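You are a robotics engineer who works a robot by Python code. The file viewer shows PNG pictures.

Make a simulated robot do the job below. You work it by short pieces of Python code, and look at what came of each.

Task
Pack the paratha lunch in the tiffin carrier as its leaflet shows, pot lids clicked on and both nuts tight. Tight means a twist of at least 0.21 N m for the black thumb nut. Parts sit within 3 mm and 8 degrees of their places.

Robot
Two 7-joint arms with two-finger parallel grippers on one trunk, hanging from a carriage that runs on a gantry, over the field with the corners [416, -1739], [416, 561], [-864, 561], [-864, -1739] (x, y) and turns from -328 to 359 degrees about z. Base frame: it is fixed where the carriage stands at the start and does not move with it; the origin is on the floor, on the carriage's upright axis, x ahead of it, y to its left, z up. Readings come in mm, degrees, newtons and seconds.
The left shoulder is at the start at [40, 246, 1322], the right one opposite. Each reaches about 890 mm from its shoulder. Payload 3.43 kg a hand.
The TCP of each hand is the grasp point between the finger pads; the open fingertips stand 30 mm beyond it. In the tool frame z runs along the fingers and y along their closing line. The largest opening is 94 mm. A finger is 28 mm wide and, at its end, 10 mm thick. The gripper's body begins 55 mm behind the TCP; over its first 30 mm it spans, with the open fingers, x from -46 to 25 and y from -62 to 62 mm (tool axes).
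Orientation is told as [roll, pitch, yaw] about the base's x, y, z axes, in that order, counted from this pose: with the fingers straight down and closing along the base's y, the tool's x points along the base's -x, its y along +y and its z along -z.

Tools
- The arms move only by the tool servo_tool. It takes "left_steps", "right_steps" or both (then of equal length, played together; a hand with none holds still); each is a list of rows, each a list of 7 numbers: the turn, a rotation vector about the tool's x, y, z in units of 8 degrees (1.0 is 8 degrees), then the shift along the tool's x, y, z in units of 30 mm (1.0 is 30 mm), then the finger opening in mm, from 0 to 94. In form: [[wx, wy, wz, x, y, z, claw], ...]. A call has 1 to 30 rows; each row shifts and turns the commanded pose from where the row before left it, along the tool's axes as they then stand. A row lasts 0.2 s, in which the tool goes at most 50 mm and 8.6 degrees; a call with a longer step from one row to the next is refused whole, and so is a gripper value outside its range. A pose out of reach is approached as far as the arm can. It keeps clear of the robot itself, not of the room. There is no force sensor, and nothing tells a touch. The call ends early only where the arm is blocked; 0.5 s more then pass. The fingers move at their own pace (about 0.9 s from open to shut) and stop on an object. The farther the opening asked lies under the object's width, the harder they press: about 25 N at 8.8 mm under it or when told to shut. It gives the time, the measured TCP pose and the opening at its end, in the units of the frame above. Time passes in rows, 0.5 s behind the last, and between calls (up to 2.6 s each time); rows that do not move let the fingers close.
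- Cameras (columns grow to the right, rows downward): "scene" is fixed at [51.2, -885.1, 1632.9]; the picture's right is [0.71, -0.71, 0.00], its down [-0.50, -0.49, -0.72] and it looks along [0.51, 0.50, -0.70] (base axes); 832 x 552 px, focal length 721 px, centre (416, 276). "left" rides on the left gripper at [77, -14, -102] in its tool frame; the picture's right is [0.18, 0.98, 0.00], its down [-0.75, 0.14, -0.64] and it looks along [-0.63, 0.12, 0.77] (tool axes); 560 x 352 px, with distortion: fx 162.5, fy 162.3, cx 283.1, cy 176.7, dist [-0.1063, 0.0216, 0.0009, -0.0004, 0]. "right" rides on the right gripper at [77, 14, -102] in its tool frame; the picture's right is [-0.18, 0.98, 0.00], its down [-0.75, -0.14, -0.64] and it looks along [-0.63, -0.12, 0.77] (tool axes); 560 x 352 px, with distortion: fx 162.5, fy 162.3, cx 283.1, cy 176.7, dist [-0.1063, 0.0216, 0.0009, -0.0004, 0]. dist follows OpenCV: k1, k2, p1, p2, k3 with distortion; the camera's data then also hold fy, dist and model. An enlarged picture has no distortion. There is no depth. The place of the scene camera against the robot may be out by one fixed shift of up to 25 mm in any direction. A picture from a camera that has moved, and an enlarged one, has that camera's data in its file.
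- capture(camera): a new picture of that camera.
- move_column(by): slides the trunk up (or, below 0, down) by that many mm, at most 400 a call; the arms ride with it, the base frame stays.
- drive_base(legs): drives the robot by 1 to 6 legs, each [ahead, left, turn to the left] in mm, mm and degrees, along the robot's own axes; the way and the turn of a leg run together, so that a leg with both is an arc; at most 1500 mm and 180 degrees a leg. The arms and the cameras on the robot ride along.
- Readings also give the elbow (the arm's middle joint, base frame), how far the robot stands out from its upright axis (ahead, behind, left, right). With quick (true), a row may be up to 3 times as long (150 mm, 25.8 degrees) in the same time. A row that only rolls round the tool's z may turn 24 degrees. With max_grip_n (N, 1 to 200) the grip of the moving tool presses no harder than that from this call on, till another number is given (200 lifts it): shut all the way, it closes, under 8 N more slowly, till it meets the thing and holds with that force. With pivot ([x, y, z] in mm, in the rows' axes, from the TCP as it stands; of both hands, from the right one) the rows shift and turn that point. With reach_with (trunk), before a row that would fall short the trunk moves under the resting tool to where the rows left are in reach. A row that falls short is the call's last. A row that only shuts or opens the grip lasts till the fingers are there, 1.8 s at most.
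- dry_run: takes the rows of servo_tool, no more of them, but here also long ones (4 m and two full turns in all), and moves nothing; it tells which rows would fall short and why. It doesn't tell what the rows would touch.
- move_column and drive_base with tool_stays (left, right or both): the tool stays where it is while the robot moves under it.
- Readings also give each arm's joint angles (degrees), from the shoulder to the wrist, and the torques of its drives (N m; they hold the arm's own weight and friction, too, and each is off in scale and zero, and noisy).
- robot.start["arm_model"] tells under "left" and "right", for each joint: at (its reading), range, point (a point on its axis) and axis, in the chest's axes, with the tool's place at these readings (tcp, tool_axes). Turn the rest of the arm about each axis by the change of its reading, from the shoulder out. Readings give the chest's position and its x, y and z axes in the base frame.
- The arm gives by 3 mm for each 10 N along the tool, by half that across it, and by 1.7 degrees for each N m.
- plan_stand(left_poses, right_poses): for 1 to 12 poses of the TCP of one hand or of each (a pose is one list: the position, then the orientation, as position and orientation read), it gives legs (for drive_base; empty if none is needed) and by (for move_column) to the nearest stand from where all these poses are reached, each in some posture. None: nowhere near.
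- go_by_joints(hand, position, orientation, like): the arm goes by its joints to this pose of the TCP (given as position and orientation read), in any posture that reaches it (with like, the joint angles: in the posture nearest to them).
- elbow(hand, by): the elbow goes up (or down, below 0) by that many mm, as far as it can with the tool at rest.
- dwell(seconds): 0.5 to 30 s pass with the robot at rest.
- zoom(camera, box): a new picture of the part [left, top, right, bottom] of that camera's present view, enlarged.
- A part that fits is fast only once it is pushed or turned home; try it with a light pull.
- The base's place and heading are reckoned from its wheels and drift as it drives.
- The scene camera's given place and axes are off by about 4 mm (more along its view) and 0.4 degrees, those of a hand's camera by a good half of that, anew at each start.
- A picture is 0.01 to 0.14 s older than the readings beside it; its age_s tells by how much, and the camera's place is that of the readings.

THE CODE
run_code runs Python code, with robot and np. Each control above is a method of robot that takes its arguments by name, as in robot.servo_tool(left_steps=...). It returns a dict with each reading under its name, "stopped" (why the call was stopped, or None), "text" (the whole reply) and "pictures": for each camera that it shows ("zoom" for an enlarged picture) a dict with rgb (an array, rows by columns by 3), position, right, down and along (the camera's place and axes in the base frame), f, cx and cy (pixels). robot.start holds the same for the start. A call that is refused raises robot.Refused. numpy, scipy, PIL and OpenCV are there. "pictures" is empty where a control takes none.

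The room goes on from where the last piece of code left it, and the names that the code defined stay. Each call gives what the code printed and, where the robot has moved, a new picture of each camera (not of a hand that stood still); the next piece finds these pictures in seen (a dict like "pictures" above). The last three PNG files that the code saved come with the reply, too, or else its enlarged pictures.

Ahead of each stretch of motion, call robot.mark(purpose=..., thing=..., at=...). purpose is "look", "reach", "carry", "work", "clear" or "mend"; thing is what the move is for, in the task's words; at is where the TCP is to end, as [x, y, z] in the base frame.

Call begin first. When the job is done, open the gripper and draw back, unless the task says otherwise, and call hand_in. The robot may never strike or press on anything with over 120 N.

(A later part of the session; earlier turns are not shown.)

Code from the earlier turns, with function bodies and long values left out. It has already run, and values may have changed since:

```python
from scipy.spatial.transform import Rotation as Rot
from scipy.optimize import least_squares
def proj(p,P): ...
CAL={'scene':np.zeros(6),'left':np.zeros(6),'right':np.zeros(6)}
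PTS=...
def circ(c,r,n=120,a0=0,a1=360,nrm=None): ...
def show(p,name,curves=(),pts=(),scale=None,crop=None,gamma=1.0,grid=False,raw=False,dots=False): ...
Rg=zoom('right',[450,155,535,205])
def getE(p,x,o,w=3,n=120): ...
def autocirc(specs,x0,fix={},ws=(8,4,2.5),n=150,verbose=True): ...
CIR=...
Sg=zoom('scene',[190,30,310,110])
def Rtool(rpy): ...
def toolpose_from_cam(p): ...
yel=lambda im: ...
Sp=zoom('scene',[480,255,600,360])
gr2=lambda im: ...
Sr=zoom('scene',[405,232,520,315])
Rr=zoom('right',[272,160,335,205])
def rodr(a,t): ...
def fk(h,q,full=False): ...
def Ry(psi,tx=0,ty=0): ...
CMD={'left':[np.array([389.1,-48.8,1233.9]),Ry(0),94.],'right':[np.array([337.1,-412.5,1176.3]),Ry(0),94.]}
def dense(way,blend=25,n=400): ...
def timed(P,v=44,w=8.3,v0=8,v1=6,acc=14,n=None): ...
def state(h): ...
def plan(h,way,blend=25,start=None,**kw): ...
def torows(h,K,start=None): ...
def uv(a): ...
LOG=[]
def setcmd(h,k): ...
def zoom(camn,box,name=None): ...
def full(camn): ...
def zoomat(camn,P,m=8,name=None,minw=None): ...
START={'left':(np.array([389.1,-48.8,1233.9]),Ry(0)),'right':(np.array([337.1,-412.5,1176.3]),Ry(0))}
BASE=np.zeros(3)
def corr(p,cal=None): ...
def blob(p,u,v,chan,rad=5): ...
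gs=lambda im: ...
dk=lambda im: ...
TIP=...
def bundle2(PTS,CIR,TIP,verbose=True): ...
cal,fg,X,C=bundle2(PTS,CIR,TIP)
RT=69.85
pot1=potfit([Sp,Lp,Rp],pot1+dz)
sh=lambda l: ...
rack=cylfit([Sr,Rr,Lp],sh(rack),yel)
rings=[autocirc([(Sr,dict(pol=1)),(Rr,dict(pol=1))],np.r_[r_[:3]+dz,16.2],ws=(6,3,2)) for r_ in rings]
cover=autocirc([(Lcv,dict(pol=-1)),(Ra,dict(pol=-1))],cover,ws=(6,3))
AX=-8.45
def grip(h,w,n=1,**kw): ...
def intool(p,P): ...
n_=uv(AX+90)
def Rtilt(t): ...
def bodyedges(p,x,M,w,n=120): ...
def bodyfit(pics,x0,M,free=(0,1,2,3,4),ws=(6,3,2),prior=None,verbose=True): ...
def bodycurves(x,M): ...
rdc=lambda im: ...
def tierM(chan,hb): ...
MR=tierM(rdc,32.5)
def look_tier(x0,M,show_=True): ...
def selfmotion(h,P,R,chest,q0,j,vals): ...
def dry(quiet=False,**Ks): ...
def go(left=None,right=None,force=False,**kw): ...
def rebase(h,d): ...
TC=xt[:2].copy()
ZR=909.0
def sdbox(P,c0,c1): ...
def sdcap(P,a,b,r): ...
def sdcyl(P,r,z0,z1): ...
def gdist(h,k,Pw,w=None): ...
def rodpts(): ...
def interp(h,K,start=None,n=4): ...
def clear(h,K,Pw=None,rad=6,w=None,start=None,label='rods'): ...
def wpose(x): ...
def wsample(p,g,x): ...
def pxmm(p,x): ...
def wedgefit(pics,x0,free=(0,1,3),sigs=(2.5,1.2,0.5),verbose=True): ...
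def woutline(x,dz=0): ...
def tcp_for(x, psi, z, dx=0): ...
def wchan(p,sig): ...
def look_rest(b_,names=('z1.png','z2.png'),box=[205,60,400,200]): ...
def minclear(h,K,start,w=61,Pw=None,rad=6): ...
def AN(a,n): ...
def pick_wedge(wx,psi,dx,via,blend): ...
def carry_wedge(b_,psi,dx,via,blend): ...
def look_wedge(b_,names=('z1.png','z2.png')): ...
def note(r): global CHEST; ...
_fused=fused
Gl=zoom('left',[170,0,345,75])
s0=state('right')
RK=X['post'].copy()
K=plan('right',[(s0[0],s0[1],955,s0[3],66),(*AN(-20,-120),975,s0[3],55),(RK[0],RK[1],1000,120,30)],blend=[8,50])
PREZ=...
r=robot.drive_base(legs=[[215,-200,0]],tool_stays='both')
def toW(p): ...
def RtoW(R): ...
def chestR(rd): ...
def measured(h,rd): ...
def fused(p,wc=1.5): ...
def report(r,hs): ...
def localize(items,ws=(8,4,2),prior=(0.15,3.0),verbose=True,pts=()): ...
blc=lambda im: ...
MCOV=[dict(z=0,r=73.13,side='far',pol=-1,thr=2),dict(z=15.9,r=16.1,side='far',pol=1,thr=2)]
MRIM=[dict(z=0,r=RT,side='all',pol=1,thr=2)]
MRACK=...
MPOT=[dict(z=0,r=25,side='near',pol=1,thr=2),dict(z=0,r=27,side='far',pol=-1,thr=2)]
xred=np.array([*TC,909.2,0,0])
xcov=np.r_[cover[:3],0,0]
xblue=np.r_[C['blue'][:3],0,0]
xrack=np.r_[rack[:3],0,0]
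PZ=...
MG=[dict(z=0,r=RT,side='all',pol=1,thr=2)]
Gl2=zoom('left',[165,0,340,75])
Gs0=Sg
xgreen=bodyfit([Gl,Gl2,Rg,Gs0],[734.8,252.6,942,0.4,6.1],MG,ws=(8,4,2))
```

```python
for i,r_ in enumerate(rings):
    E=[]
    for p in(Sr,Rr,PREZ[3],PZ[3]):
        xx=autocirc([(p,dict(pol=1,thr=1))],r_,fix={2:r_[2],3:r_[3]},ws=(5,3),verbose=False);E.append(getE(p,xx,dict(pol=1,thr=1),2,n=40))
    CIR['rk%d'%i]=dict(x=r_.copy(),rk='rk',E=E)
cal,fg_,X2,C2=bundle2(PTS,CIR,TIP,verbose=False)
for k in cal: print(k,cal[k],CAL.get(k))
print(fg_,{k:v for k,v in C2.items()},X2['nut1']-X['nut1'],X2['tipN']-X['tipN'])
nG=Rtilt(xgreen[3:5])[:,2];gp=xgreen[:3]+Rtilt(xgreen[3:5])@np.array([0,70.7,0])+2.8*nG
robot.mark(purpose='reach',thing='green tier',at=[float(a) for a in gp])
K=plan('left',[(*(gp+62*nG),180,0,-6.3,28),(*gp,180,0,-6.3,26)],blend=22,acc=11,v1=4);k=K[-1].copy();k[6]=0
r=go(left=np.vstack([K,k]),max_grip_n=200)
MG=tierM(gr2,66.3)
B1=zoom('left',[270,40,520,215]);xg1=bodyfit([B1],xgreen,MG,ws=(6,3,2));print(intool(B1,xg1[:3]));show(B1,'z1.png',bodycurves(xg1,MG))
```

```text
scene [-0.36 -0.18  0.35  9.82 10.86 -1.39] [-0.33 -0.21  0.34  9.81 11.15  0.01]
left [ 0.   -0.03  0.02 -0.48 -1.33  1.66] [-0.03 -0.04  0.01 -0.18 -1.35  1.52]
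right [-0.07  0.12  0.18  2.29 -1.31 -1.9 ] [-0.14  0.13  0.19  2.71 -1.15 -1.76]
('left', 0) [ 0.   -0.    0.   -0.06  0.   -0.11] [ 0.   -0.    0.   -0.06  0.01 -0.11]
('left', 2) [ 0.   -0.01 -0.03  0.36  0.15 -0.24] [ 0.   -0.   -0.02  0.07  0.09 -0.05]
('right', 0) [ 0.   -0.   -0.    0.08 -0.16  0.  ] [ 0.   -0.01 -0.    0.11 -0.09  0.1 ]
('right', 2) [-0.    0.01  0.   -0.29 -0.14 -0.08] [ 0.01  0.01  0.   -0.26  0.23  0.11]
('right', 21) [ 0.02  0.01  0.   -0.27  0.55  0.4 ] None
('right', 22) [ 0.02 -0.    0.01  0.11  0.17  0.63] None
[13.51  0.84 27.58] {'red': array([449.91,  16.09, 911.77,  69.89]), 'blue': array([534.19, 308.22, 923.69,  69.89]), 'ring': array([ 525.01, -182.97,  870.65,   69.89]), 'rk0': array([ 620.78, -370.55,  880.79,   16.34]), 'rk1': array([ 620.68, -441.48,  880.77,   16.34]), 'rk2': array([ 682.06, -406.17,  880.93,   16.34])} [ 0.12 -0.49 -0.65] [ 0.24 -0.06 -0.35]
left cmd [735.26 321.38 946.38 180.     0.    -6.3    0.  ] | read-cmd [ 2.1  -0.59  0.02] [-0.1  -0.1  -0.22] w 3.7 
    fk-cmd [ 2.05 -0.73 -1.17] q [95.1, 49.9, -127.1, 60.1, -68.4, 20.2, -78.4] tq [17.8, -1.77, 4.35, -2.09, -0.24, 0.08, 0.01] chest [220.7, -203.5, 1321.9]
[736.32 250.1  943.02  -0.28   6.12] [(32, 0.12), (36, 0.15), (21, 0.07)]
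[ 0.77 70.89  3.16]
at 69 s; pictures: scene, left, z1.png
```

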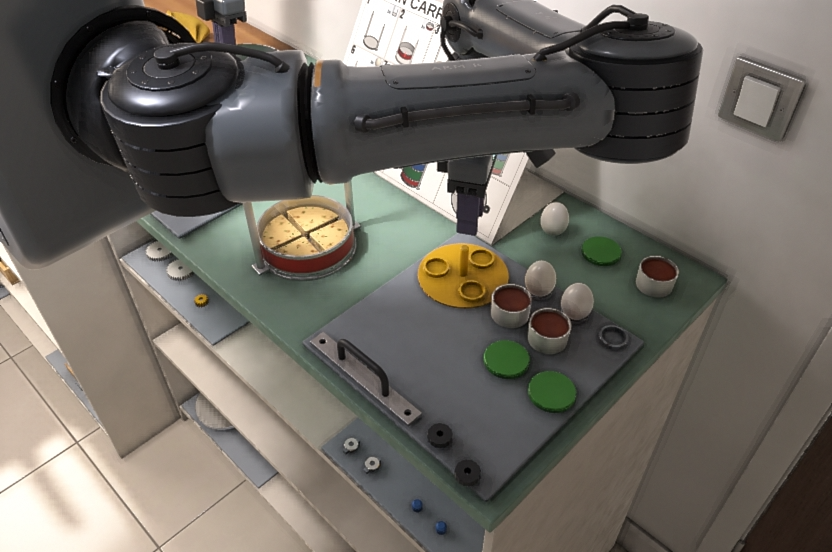

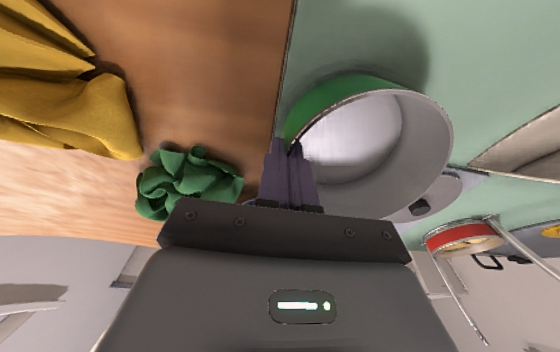

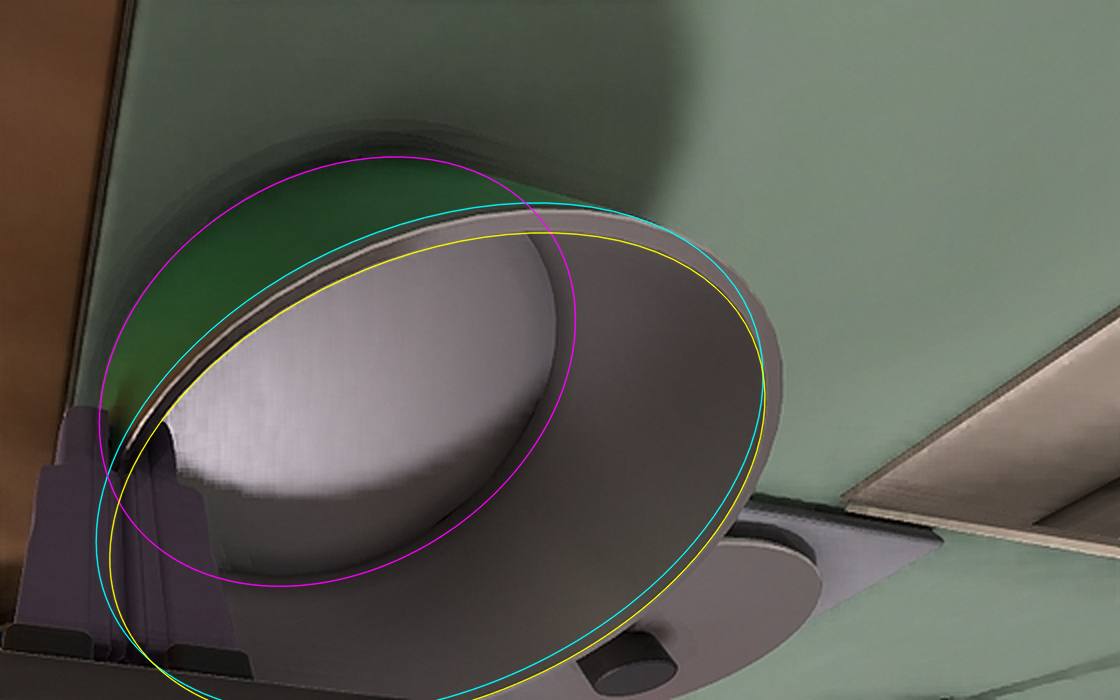

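```python
rebase('left',[1.2,-0.3,0])
s0=state('left');tgt=TC+70.7*n_;ent=tgt+75*n_;e0=tgt+150*n_
robot.mark(purpose='carry',thing='green tier',at=[float(ent[0]),float(ent[1]),996])
K=plan('left',[(s0[0],s0[1],990,180,0,-3,0),(e0[0]+8,e0[1],998,180+AX,0,0,0),(ent[0],ent[1],996,180+AX,0,0,0)],blend=[25,55],v=38,acc=9,v1=4)
clear('left',K)
r=go(left=K)
def held(h,it):
    s=state(h);return s[:3]+Ry(*s[3:6])@np.asarray(it)
def look_tier(x0,M,sbox=[225,130,385,290]):
    a=zoom('left',[270,40,520,215]);b=zoom('scene',sbox)
    x1=bodyfit([a],x0,M,ws=(8,4,2));print('in tool',intool(a,x1[:3]))
    x=bodyfit([a,b],x1,M,ws=(5,3,2));R=Rtilt(x[3:5]);foot=x[:3]+R@[0,0,M[1]['z']-8.7];d=foot[:2]-TC
    print('foot',foot,'along rods',round(d@uv(AX),2),'across',round(d@n_,2))
    show(a,'z1.png',bodycurves(x,M)+[circ([*TC,ZR],RT)],gamma=0.7);show(b,'z2.png',bodycurves(x,M)+[circ([*TC,ZR],RT)])
    return x,foot,a,b
xt,foot,a,b=look_tier([*held('left',[0.7,70.8,3.6]),0.5,0],MG)
```

```text
clearance to rods [('body', (106.7, 14)), ('ring', (121.2, 14)), ('servo', (123.5, 14))]
left cmd [545.71 -39.17 996.   171.55   0.     0.     0.  ] | read-cmd [-0.84 -2.54 -2.5 ] [0.01 0.1  0.12] w 3.7 
    fk-cmd [ 1.03 -1.55 -2.85] q [98.7, 38.2, -113.6, 132.6, -72.0, -6.9, -6.3] tq [15.05, -0.53, 5.43, 1.17, 0.11, 0.0, 0.04] chest [221.7, -203.8, 1322.0]
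[ 536.04 -110.27  991.34   -0.05    0.09] [(27, 0.08), (34, 0.15), (19, 0.17)]
in tool [ 0.78 70.82  3.26]
[ 536.08 -109.62  992.33    0.3     0.15] [(26, 0.34), (35, 0.77), (19, 0.55), (38, 0.21), (2, 0.61)]
foot [ 535.89 -109.23  917.34] along rods 0.57 across 74.96
at 73 s; pictures: scene, left, z1.png, z2.png
```

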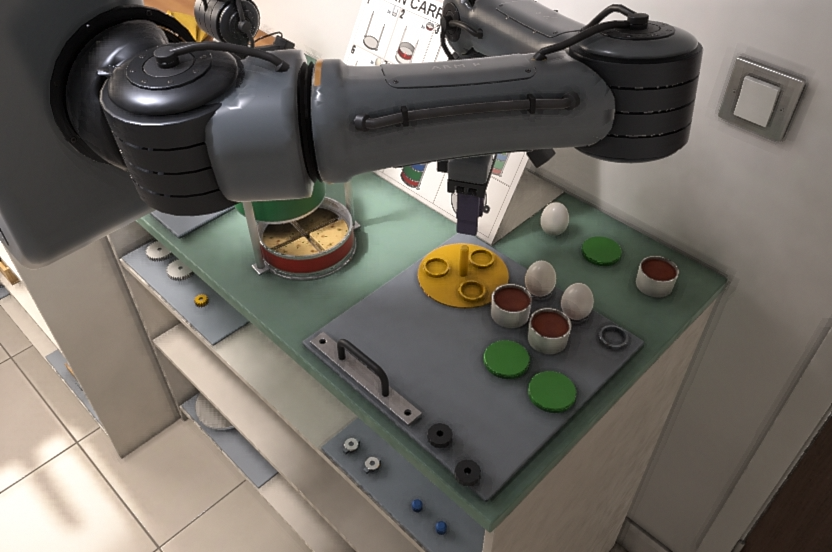

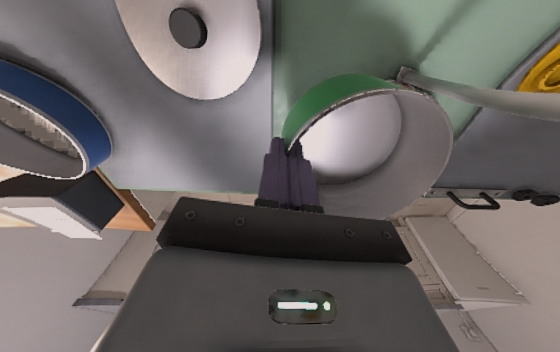

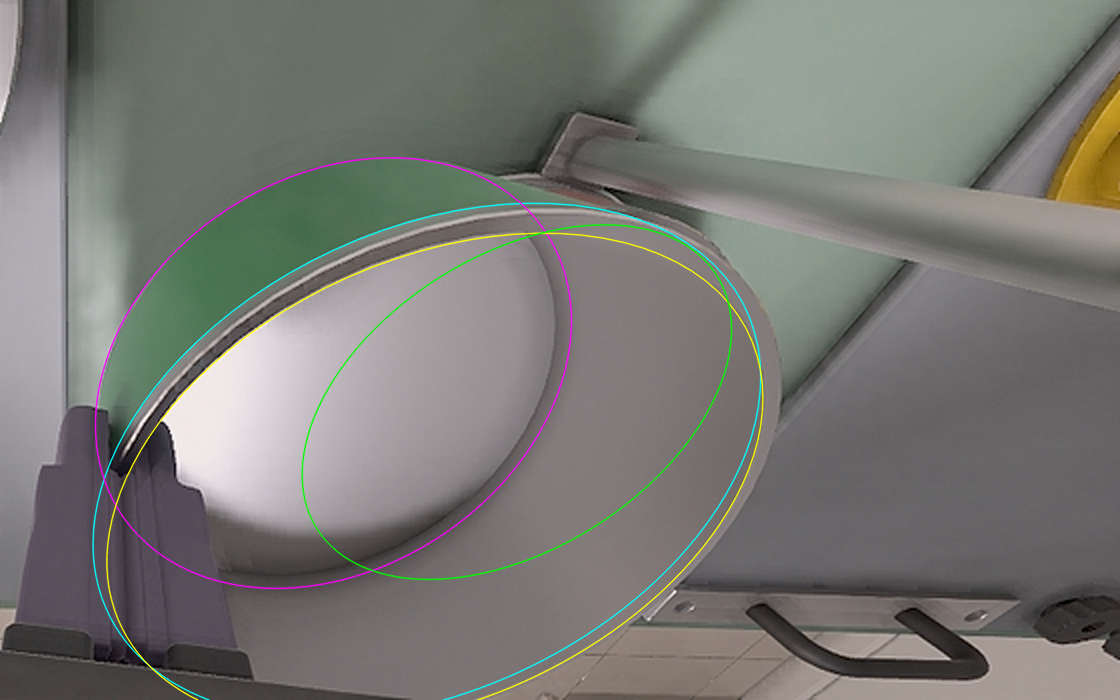

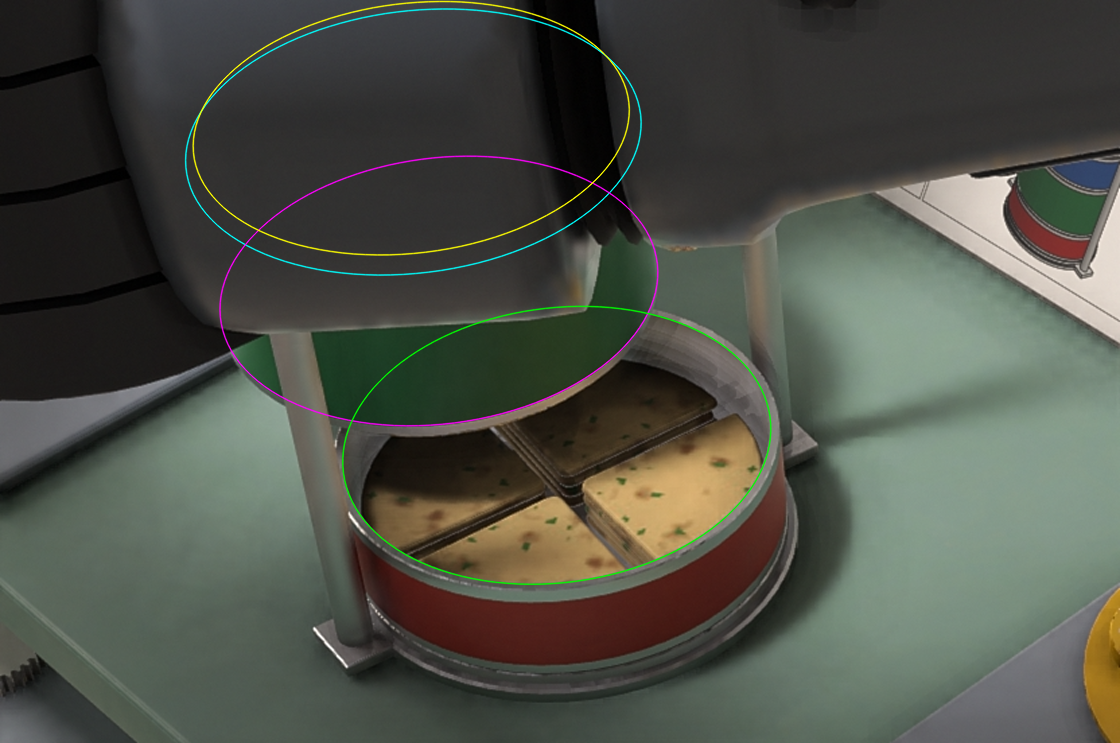

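```python
s0=state('left');t=s0[:2]-(foot[:2]-TC)+0.4*n_
K=plan('left',[(t[0],t[1],s0[2]-1,180+AX,0),(t[0],t[1],s0[2]-5,180+AX,0)],blend=3,v=25,acc=7,v0=6,v1=3)
clear('left',K)
robot.mark(purpose='carry',thing='green tier',at=[float(t[0]),float(t[1]),983])
r=go(left=K)
xt,foot,a,b=look_tier([*held('left',[0.7,70.8,4]),0.2,0],MG,sbox=[240,170,375,285])
```

```text
clearance to rods [('servo', (55.4, 5)), ('body', (55.5, 5)), ('ring', (63.0, 5))]
left cmd [ 534.19 -112.83  991.    171.55    0.      0.      0.  ] | read-cmd [-3.25 -1.27 -1.4 ] [-0.2   0.03 -0.38] w 3.7 
    fk-cmd [-3.11 -0.93 -2.22] q [98.6, 23.0, -113.7, 129.2, -69.0, -6.3, 4.7] tq [15.25, 0.15, 5.61, 0.48, 0.29, -0.05, -0.06] chest [219.7, -203.9, 1324.8]
[ 521.97 -183.61  986.71   -0.23    0.08] [(33, 0.1), (36, 0.16), (18, 0.3)]
in tool [ 0.85 70.86  3.21]
[ 521.87 -183.51  986.62   -0.36   -0.07] [(32, 0.23), (37, 0.22), (16, 0.22), (41, 0.16)]
foot [ 521.95 -183.98  911.62] along rods -2.23 across -1.02
at 74 s; pictures: scene, left, z1.png, z2.png
```

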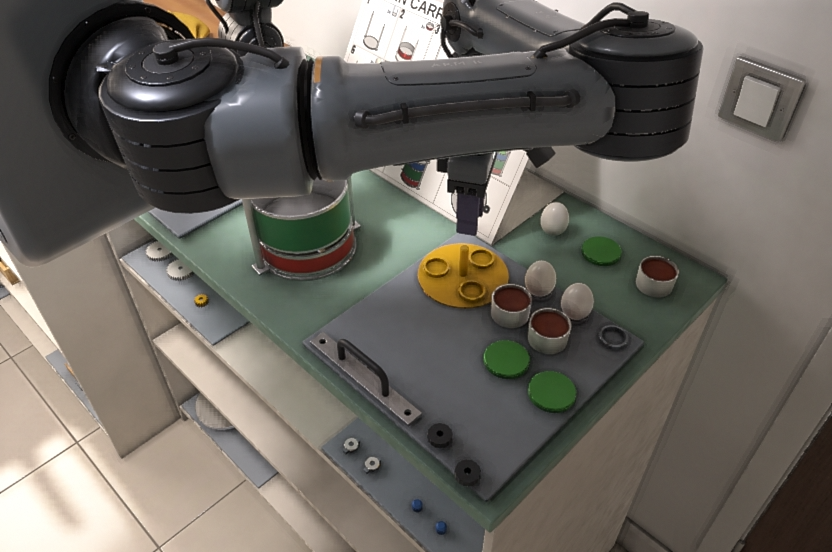

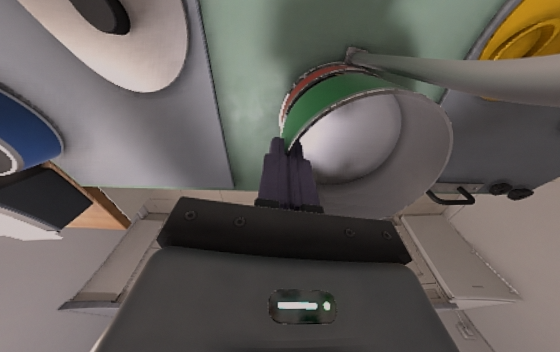

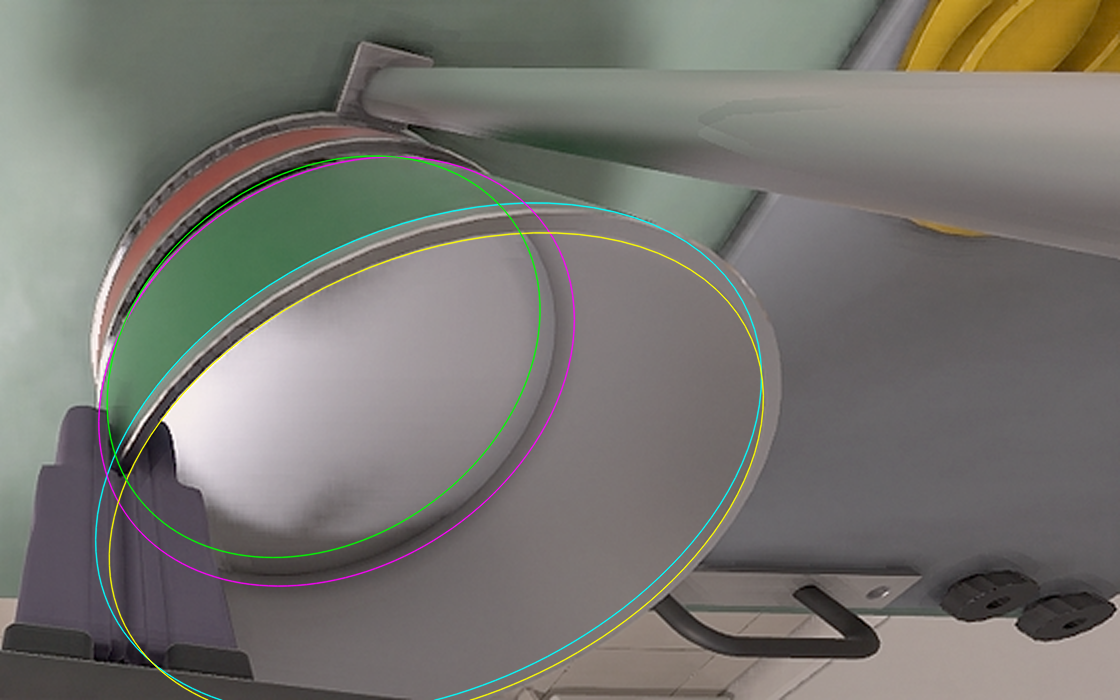

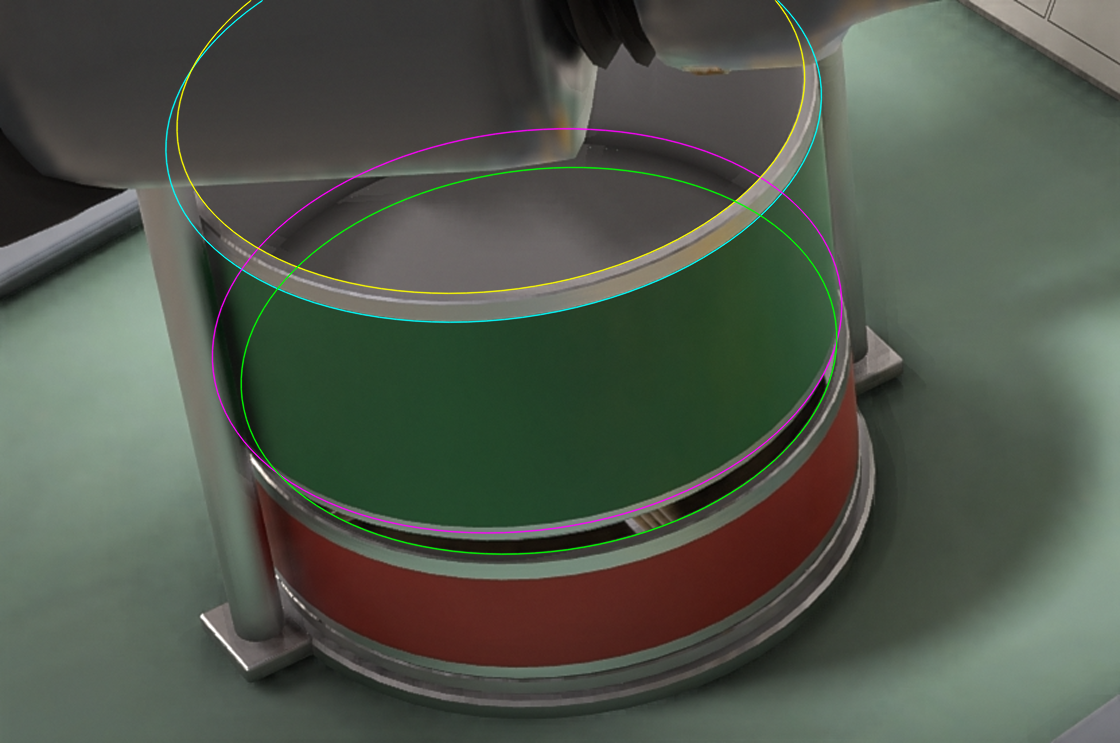

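```python
MG=tierM(gr2,65.1)
s0=state('left');t=s0[:2]-(foot[:2]-TC)
K=np.array([np.r_[t,z,180+AX,0,0,0] for z in(s0[2]-1,s0[2]-2.2)])
r=go(left=K)
xt,foot,a,b=look_tier([*held('left',[0.7,70.8,4]),0,0],MG,sbox=[240,170,375,285])
```

```text
left cmd [ 536.54 -112.15  988.8   171.55    0.      0.      0.  ] | read-cmd [-2.01 -1.26 -1.4 ] [-0.21 -0.07 -0.38] w 3.7 
    fk-cmd [-2.27 -0.51 -2.43] q [98.4, 23.2, -114.0, 128.6, -68.8, -6.5, 3.9] tq [14.99, -0.14, 5.62, 0.61, 0.32, -0.03, -0.05] chest [219.7, -203.9, 1324.8]
[ 524.99 -182.84  985.47    0.02   -0.04] [(33, 0.15), (32, 0.13), (17, 0.22)]
in tool [ 0.9  70.64  2.84]
[ 524.74 -182.73  985.42    0.14   -0.33] [(31, 0.73), (32, 0.19), (14, 0.57), (43, 0.3), (43, 0.44)]
foot [ 525.16 -182.55  911.62] along rods 0.74 across 0.86
at 75 s; pictures: scene, left, z1.png, z2.png
```

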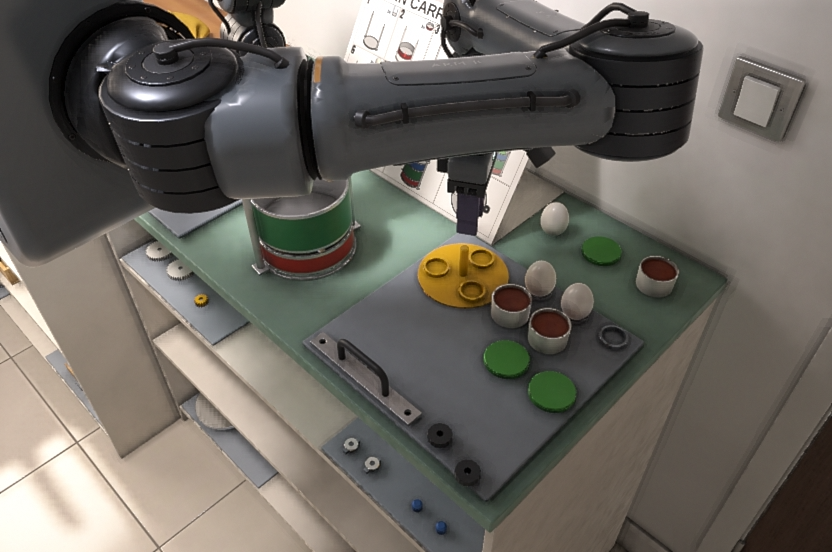

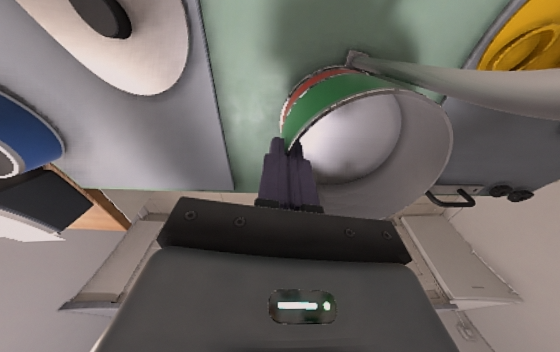

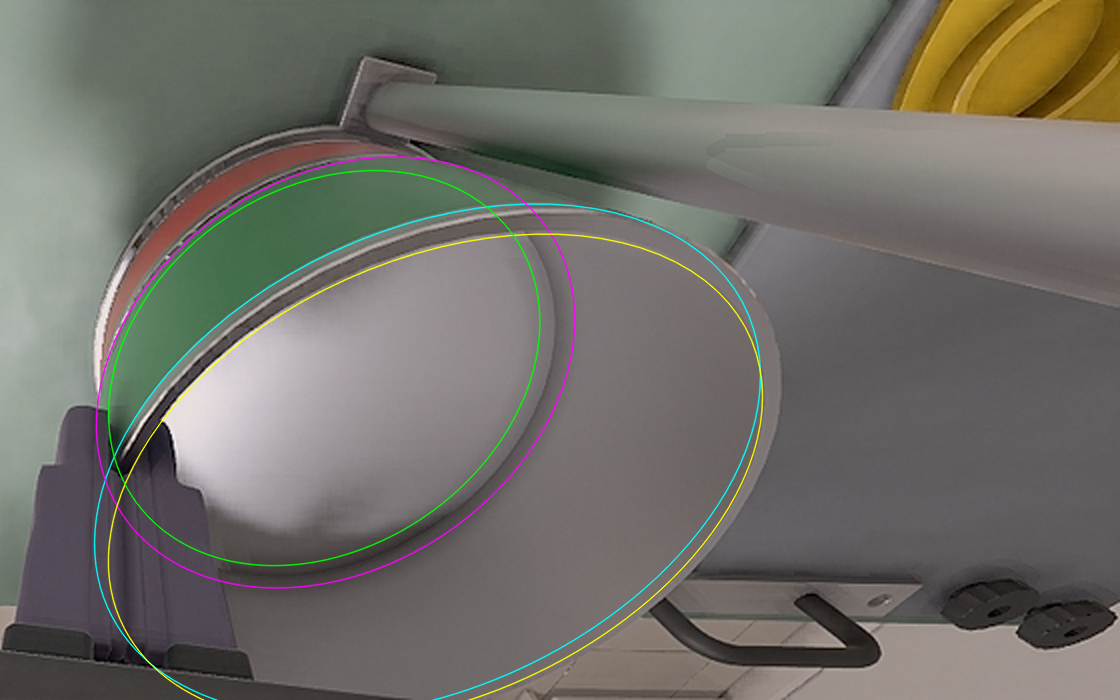

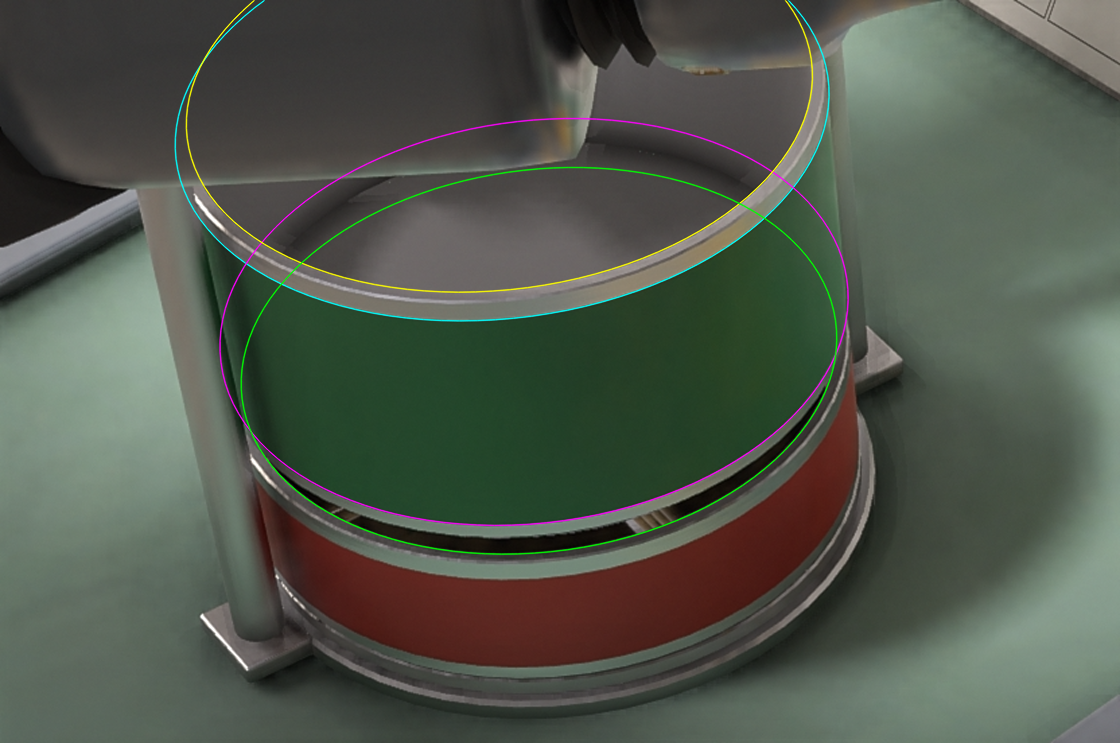

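```python
s0=state('left');t=s0[:2]-0.7*(foot[:2]-TC)
K=np.array([np.r_[t,z,180+AX,0,0,0] for z in(s0[2]-2,s0[2]-4.5,s0[2]-6.5,s0[2]-7.6)])
robot.mark(purpose='carry',thing='green tier',at=[float(a_) for a_ in K[-1,:3]])
r=go(left=K)
xt,foot,a,b=look_tier([*held('left',[0.7,70.8,3.5]),0,0],MG,sbox=[240,170,375,285])
```

```text
left cmd [ 535.94 -112.66  981.2   171.55    0.      0.      0.  ] | read-cmd [-1.31  0.96  0.2 ] [-0.21 -0.07 -0.48] w 3.7 
    fk-cmd [-1.64 -0.71 -1.51] q [97.5, 22.9, -114.5, 127.9, -68.4, -7.4, 3.3] tq [14.51, -0.63, 5.15, 0.07, 0.28, -0.2, -0.02] chest [219.7, -203.7, 1325.0]
[ 525.33 -181.58  980.52    1.06    0.05] [(31, 0.3), (28, 0.8), (19, 0.39)]
in tool [ 1.11 69.52  0.78]
[ 524.9  -182.48  978.31    0.33   -0.32] [(31, 0.24), (32, 1.12), (13, 1.34), (43, 0.14), (43, 0.2)]
foot [ 525.31 -182.06  904.51] along rods 0.81 across 1.37
at 76 s; pictures: scene, left, z1.png, z2.png
```

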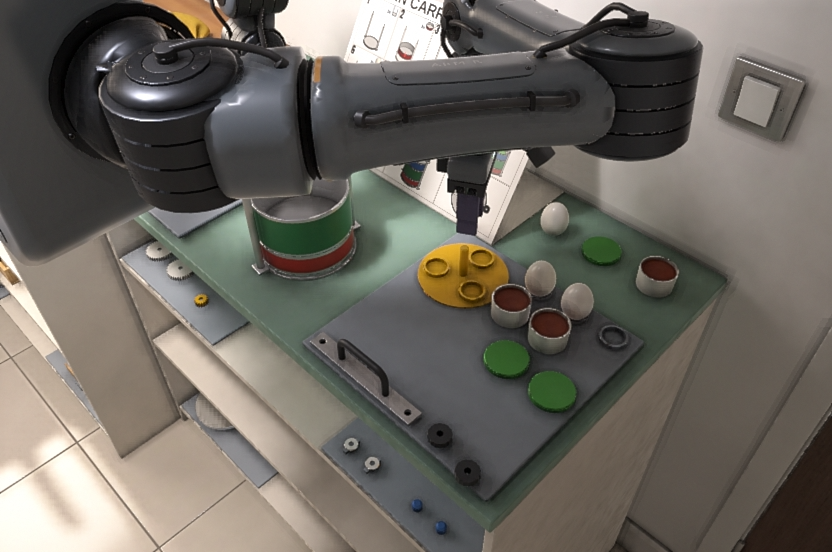

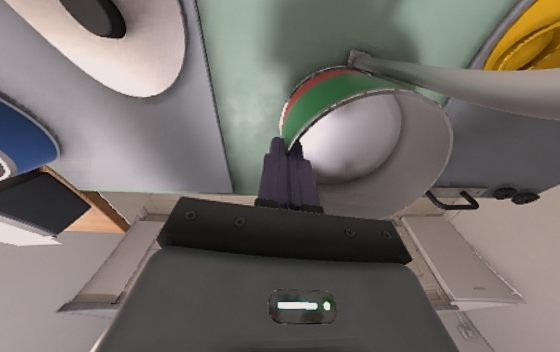

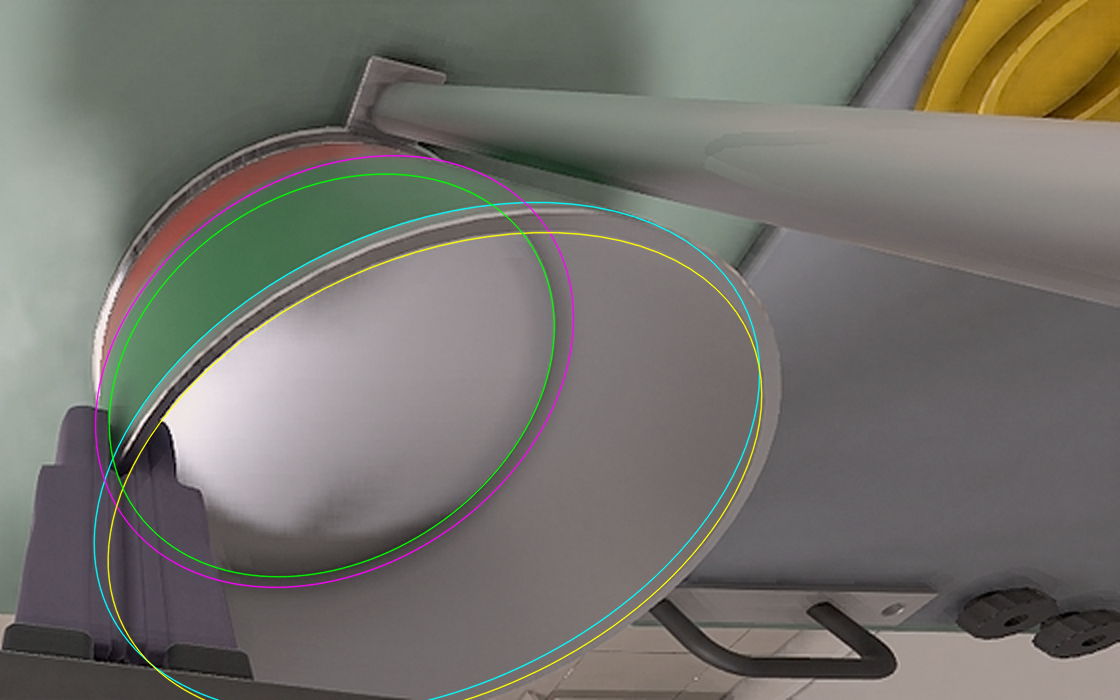

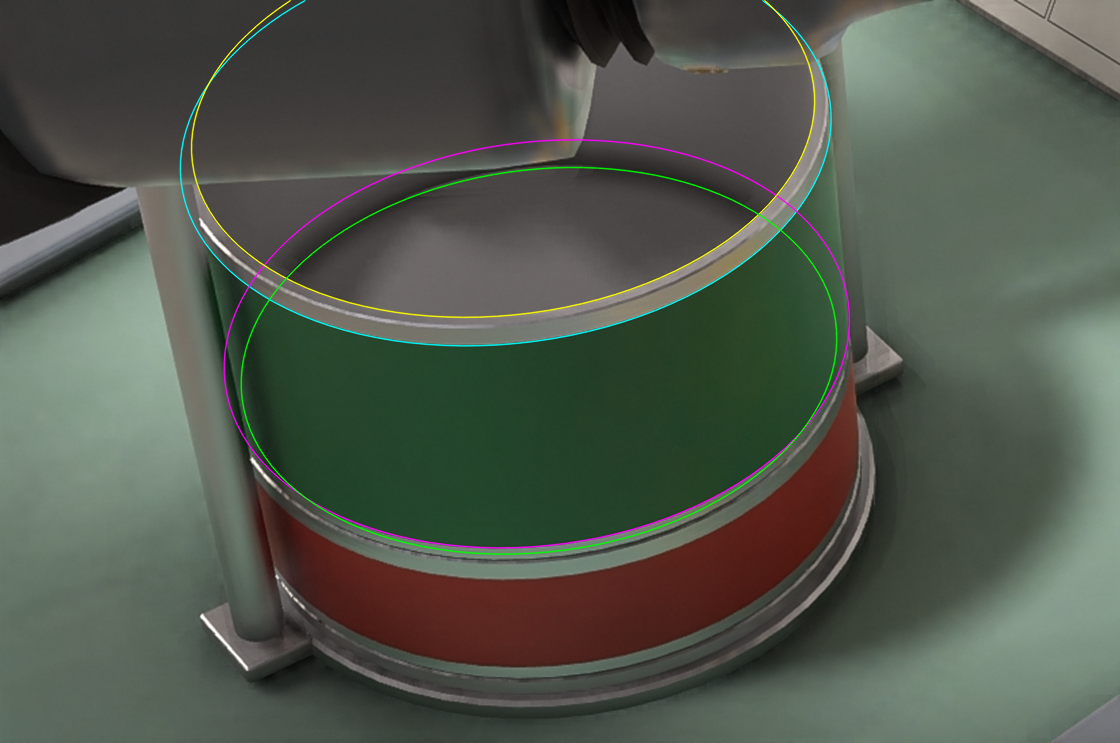

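```python
rebase('left',[-1.0,-0.3,0])
robot.mark(purpose='clear',thing='green tier',at=[590,120,1075])
s0=state('left');k=s0.copy();k[6]=22
K=plan('left',[(s0[0],s0[1],1050,180+AX,24),(590,120,1075,180,28)],blend=35,start=k);clear('left',K)
r=go(left=np.vstack([k,K]))
MG=[dict(z=-5.2,r=73.2,side='near',chan=gr2,pol=1,thr=3),dict(z=-65.2,r=73.2,side='near',chan=gr2,pol=-1,thr=3),dict(z=0,r=RT,side='far',pol=1,thr=0.5,sig=1.2)]
a=zoomat('left',np.vstack([circ([*TC,978],78),circ([*TC,870],78)]));b=zoom('scene',[240,170,375,285])
localize([(a,xred,MR[:2])])
xgr=bodyfit([a,b],[*TC,978.5,0,0],MG,ws=(5,3,2));show(a,'z1.png',bodycurves(xgr,MG)+bodycurves(xred,MR))
RK=np.array([640.9,-406.0]);ZK=927.1-24+27.8
robot.mark(purpose='reach',thing='egg rack',at=[640.9,-406,float(ZK)])
K=plan('right',[(*RK,ZK+35,120,28),(*RK,ZK,120,26)],blend=15,v1=4,acc=10);k=K[-1].copy();k[6]=0
r=go(right=np.vstack([K,k]),max_grip_n=200)
a=zoom('right',[205,40,395,185]);xk=bodyfit([a],xrack,MRACK,free=(0,1),ws=(6,3,2));itk=intool(a,xk[:3]);print(itk);show(a,'z2.png',bodycurves(xk,MRACK))
```

```text
clearance to rods [('body', (55.1, 0)), ('servo', (55.8, 0)), ('cam', (60.9, 0))]
left cmd [ 590.  120. 1075.  180.    0.    0.   28.] | read-cmd [ 0.66 -0.73 -1.7 ] [-0.2  -0.1  -0.53] w 27.8 
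    fk-cmd [ 0.57 -1.14 -1.55] q [121.0, 65.3, -123.2, 128.6, -78.4, 6.9, -30.0] tq [11.08, -6.02, 5.54, -0.39, -0.08, -0.07, 0.07] chest [219.8, -203.7, 1322.7]
('left', 28) delta [-0.02  0.01 -0.   -0.12 -0.29 -0.42] -> tcp [ 590.04  119.48 1073.58] [(43, 0.2), (43, 0.23)]
[ 524.68 -182.94  978.51    0.28   -0.3 ] [(43, 0.51), (43, 0.33), (31, 0.34), (43, 0.28), (43, 0.38)]
right cmd [ 640.9 -406.   930.9  120.     0.     0.     0. ] | read-cmd [2.18 0.24 0.  ] [ 0.09  0.05 -0.03] w 11.7 
    fk-cmd [ 2.38 -3.17 -0.01] q [90.1, 40.0, -113.5, 109.4, -67.7, -7.6, 37.9] tq [16.59, 0.07, 7.0, -0.07, -0.1, 0.04, 0.08] chest [220.3, -205.5, 1321.5]
[ 641.7  -406.4   874.61    0.      0.  ] [(23, 0.59), (32, 0.85), (120, 0.34), (120, 0.42)]
[-0.28  0.22 56.36]
at 81 s; pictures: scene, right, left, z1.png, z2.png
```

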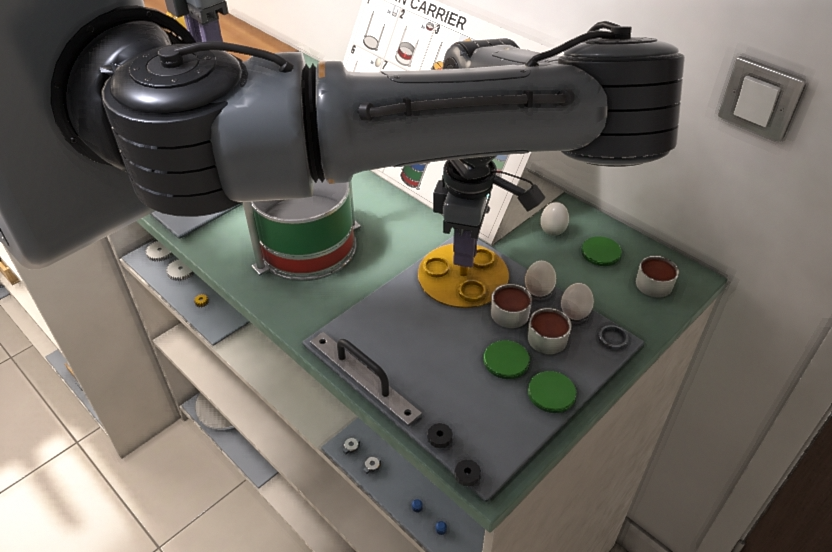

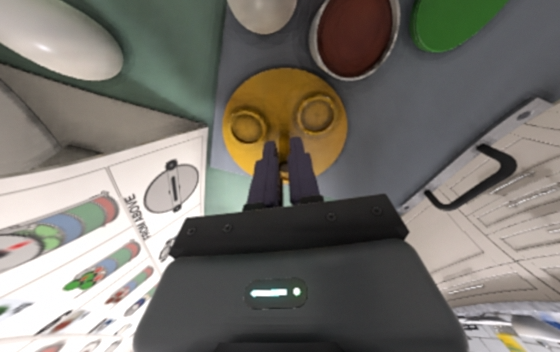

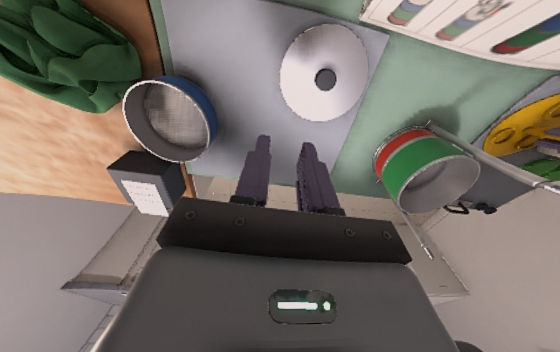

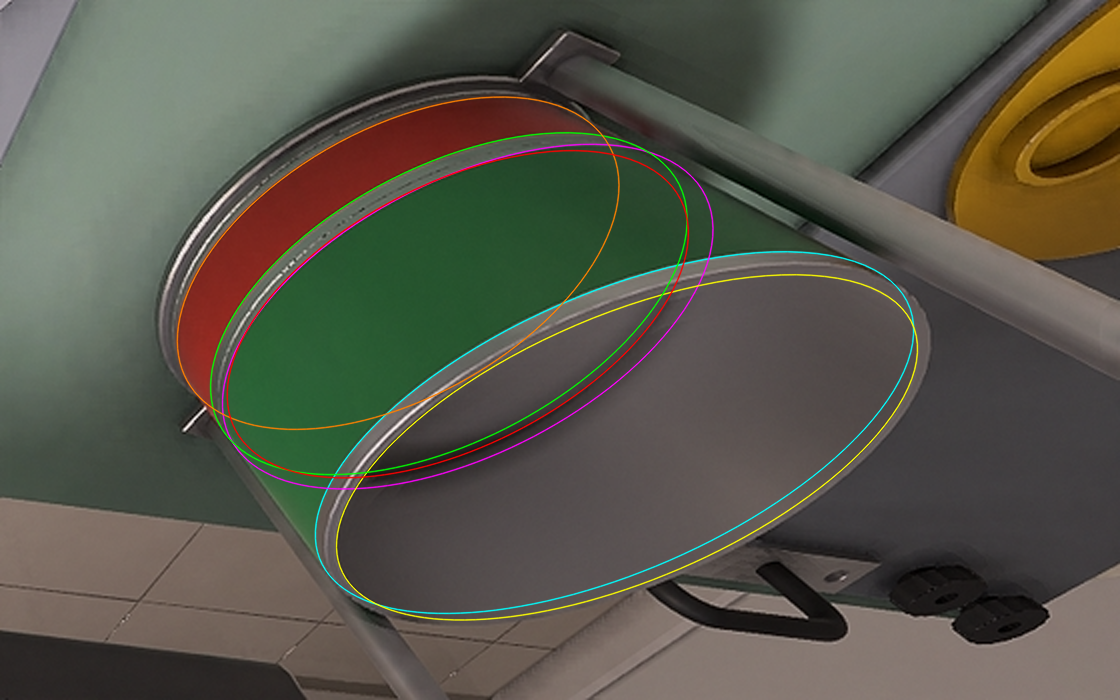

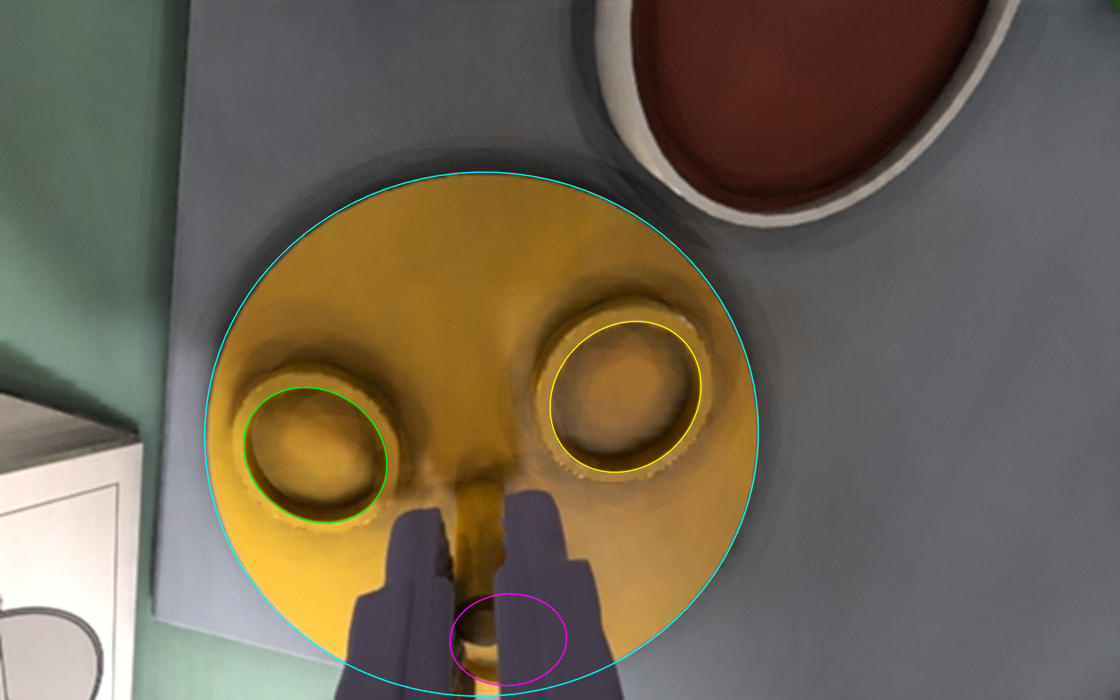

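```python
rebase('right',[1.0,-0.5,0])
TG=xgr[:2].copy();ZG=978.5
s0=state('right');psi=AX+90
K=plan('right',[(s0[0]-4,s0[1]+4,1030,115,0),(*(TG-125*n_),1052,psi,0),(*TG,1047,psi,0),(*TG,1043,psi,0)],blend=[45,45,3],v=38,acc=9,v1=3)
clear('right',K,w=12)
robot.mark(purpose='carry',thing='egg rack',at=[float(TG[0]),float(TG[1]),969])
r=go(right=K)
def rackM(yaw): return [dict(z=0,r=67.25,side='all',pol=-1,chan=yel,thr=2)]+[dict(x=40.7*uv(yaw+a)[0],y=40.7*uv(yaw+a)[1],z=7.1,r=16.3,side='all',pol=1,thr=1) for a in(0,120,240)]
MK=rackM(psi)
def look_rack():
    a=zoom('right',[195,35,395,185]);L=zoomat('left',np.vstack([circ([*TG,985],78),circ([*TG,900],78)]));S=zoom('scene',[240,150,375,260])
    x=bodyfit([a],[*held('right',itk),0,0],MK,free=(0,1,2,3,4),ws=(6,3,2));print(intool(a,x[:3]))
    xl=bodyfit([L],x,MK[:1],free=(0,1),ws=(6,3,2))
    print('off centre',x[:2]-TG,xl[:2]-TG)
    show(a,'z1.png',bodycurves(x,MK)+[circ([*TG,ZG],73.2)]);show(L,'z2.png',bodycurves(x,MK)+[circ([*TG,ZG],RT)]);show(S,'z3.png',bodycurves(x,MK)+[circ([*TG,ZG],RT)]);return x,xl
x,xl=look_rack()
```

```text
clearance to rods [('body', (39.2, 12)), ('finger', (53.6, 11)), ('tip', (59.1, 11))]
right cmd [ 524.68 -182.94 1043.     81.55    0.      0.      0.  ] | read-cmd [ 0.12  0.04 -1.  ] [ 0.2  -0.03  0.02] w 11.7 
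    fk-cmd [-0.14 -0.2  -0.55] q [106.9, 3.7, -107.2, 120.2, -67.7, 6.6, 123.6] tq [14.92, 3.35, 7.24, -1.31, -0.02, 0.01, 0.07] chest [219.9, -203.6, 1323.3]
[ 524.33 -182.07  985.27    0.17   -0.02] [(96, 0.24), (37, 0.47), (120, 0.11), (120, 0.25)]
[-0.64  0.38 57.43]
[ 524.6  -182.09  985.27    0.17   -0.02] [(83, 0.53)]
off centre [-0.35  0.87] [-0.08  0.85]
at 84 s; pictures: scene, right, z1.png, z2.png, z3.png
```

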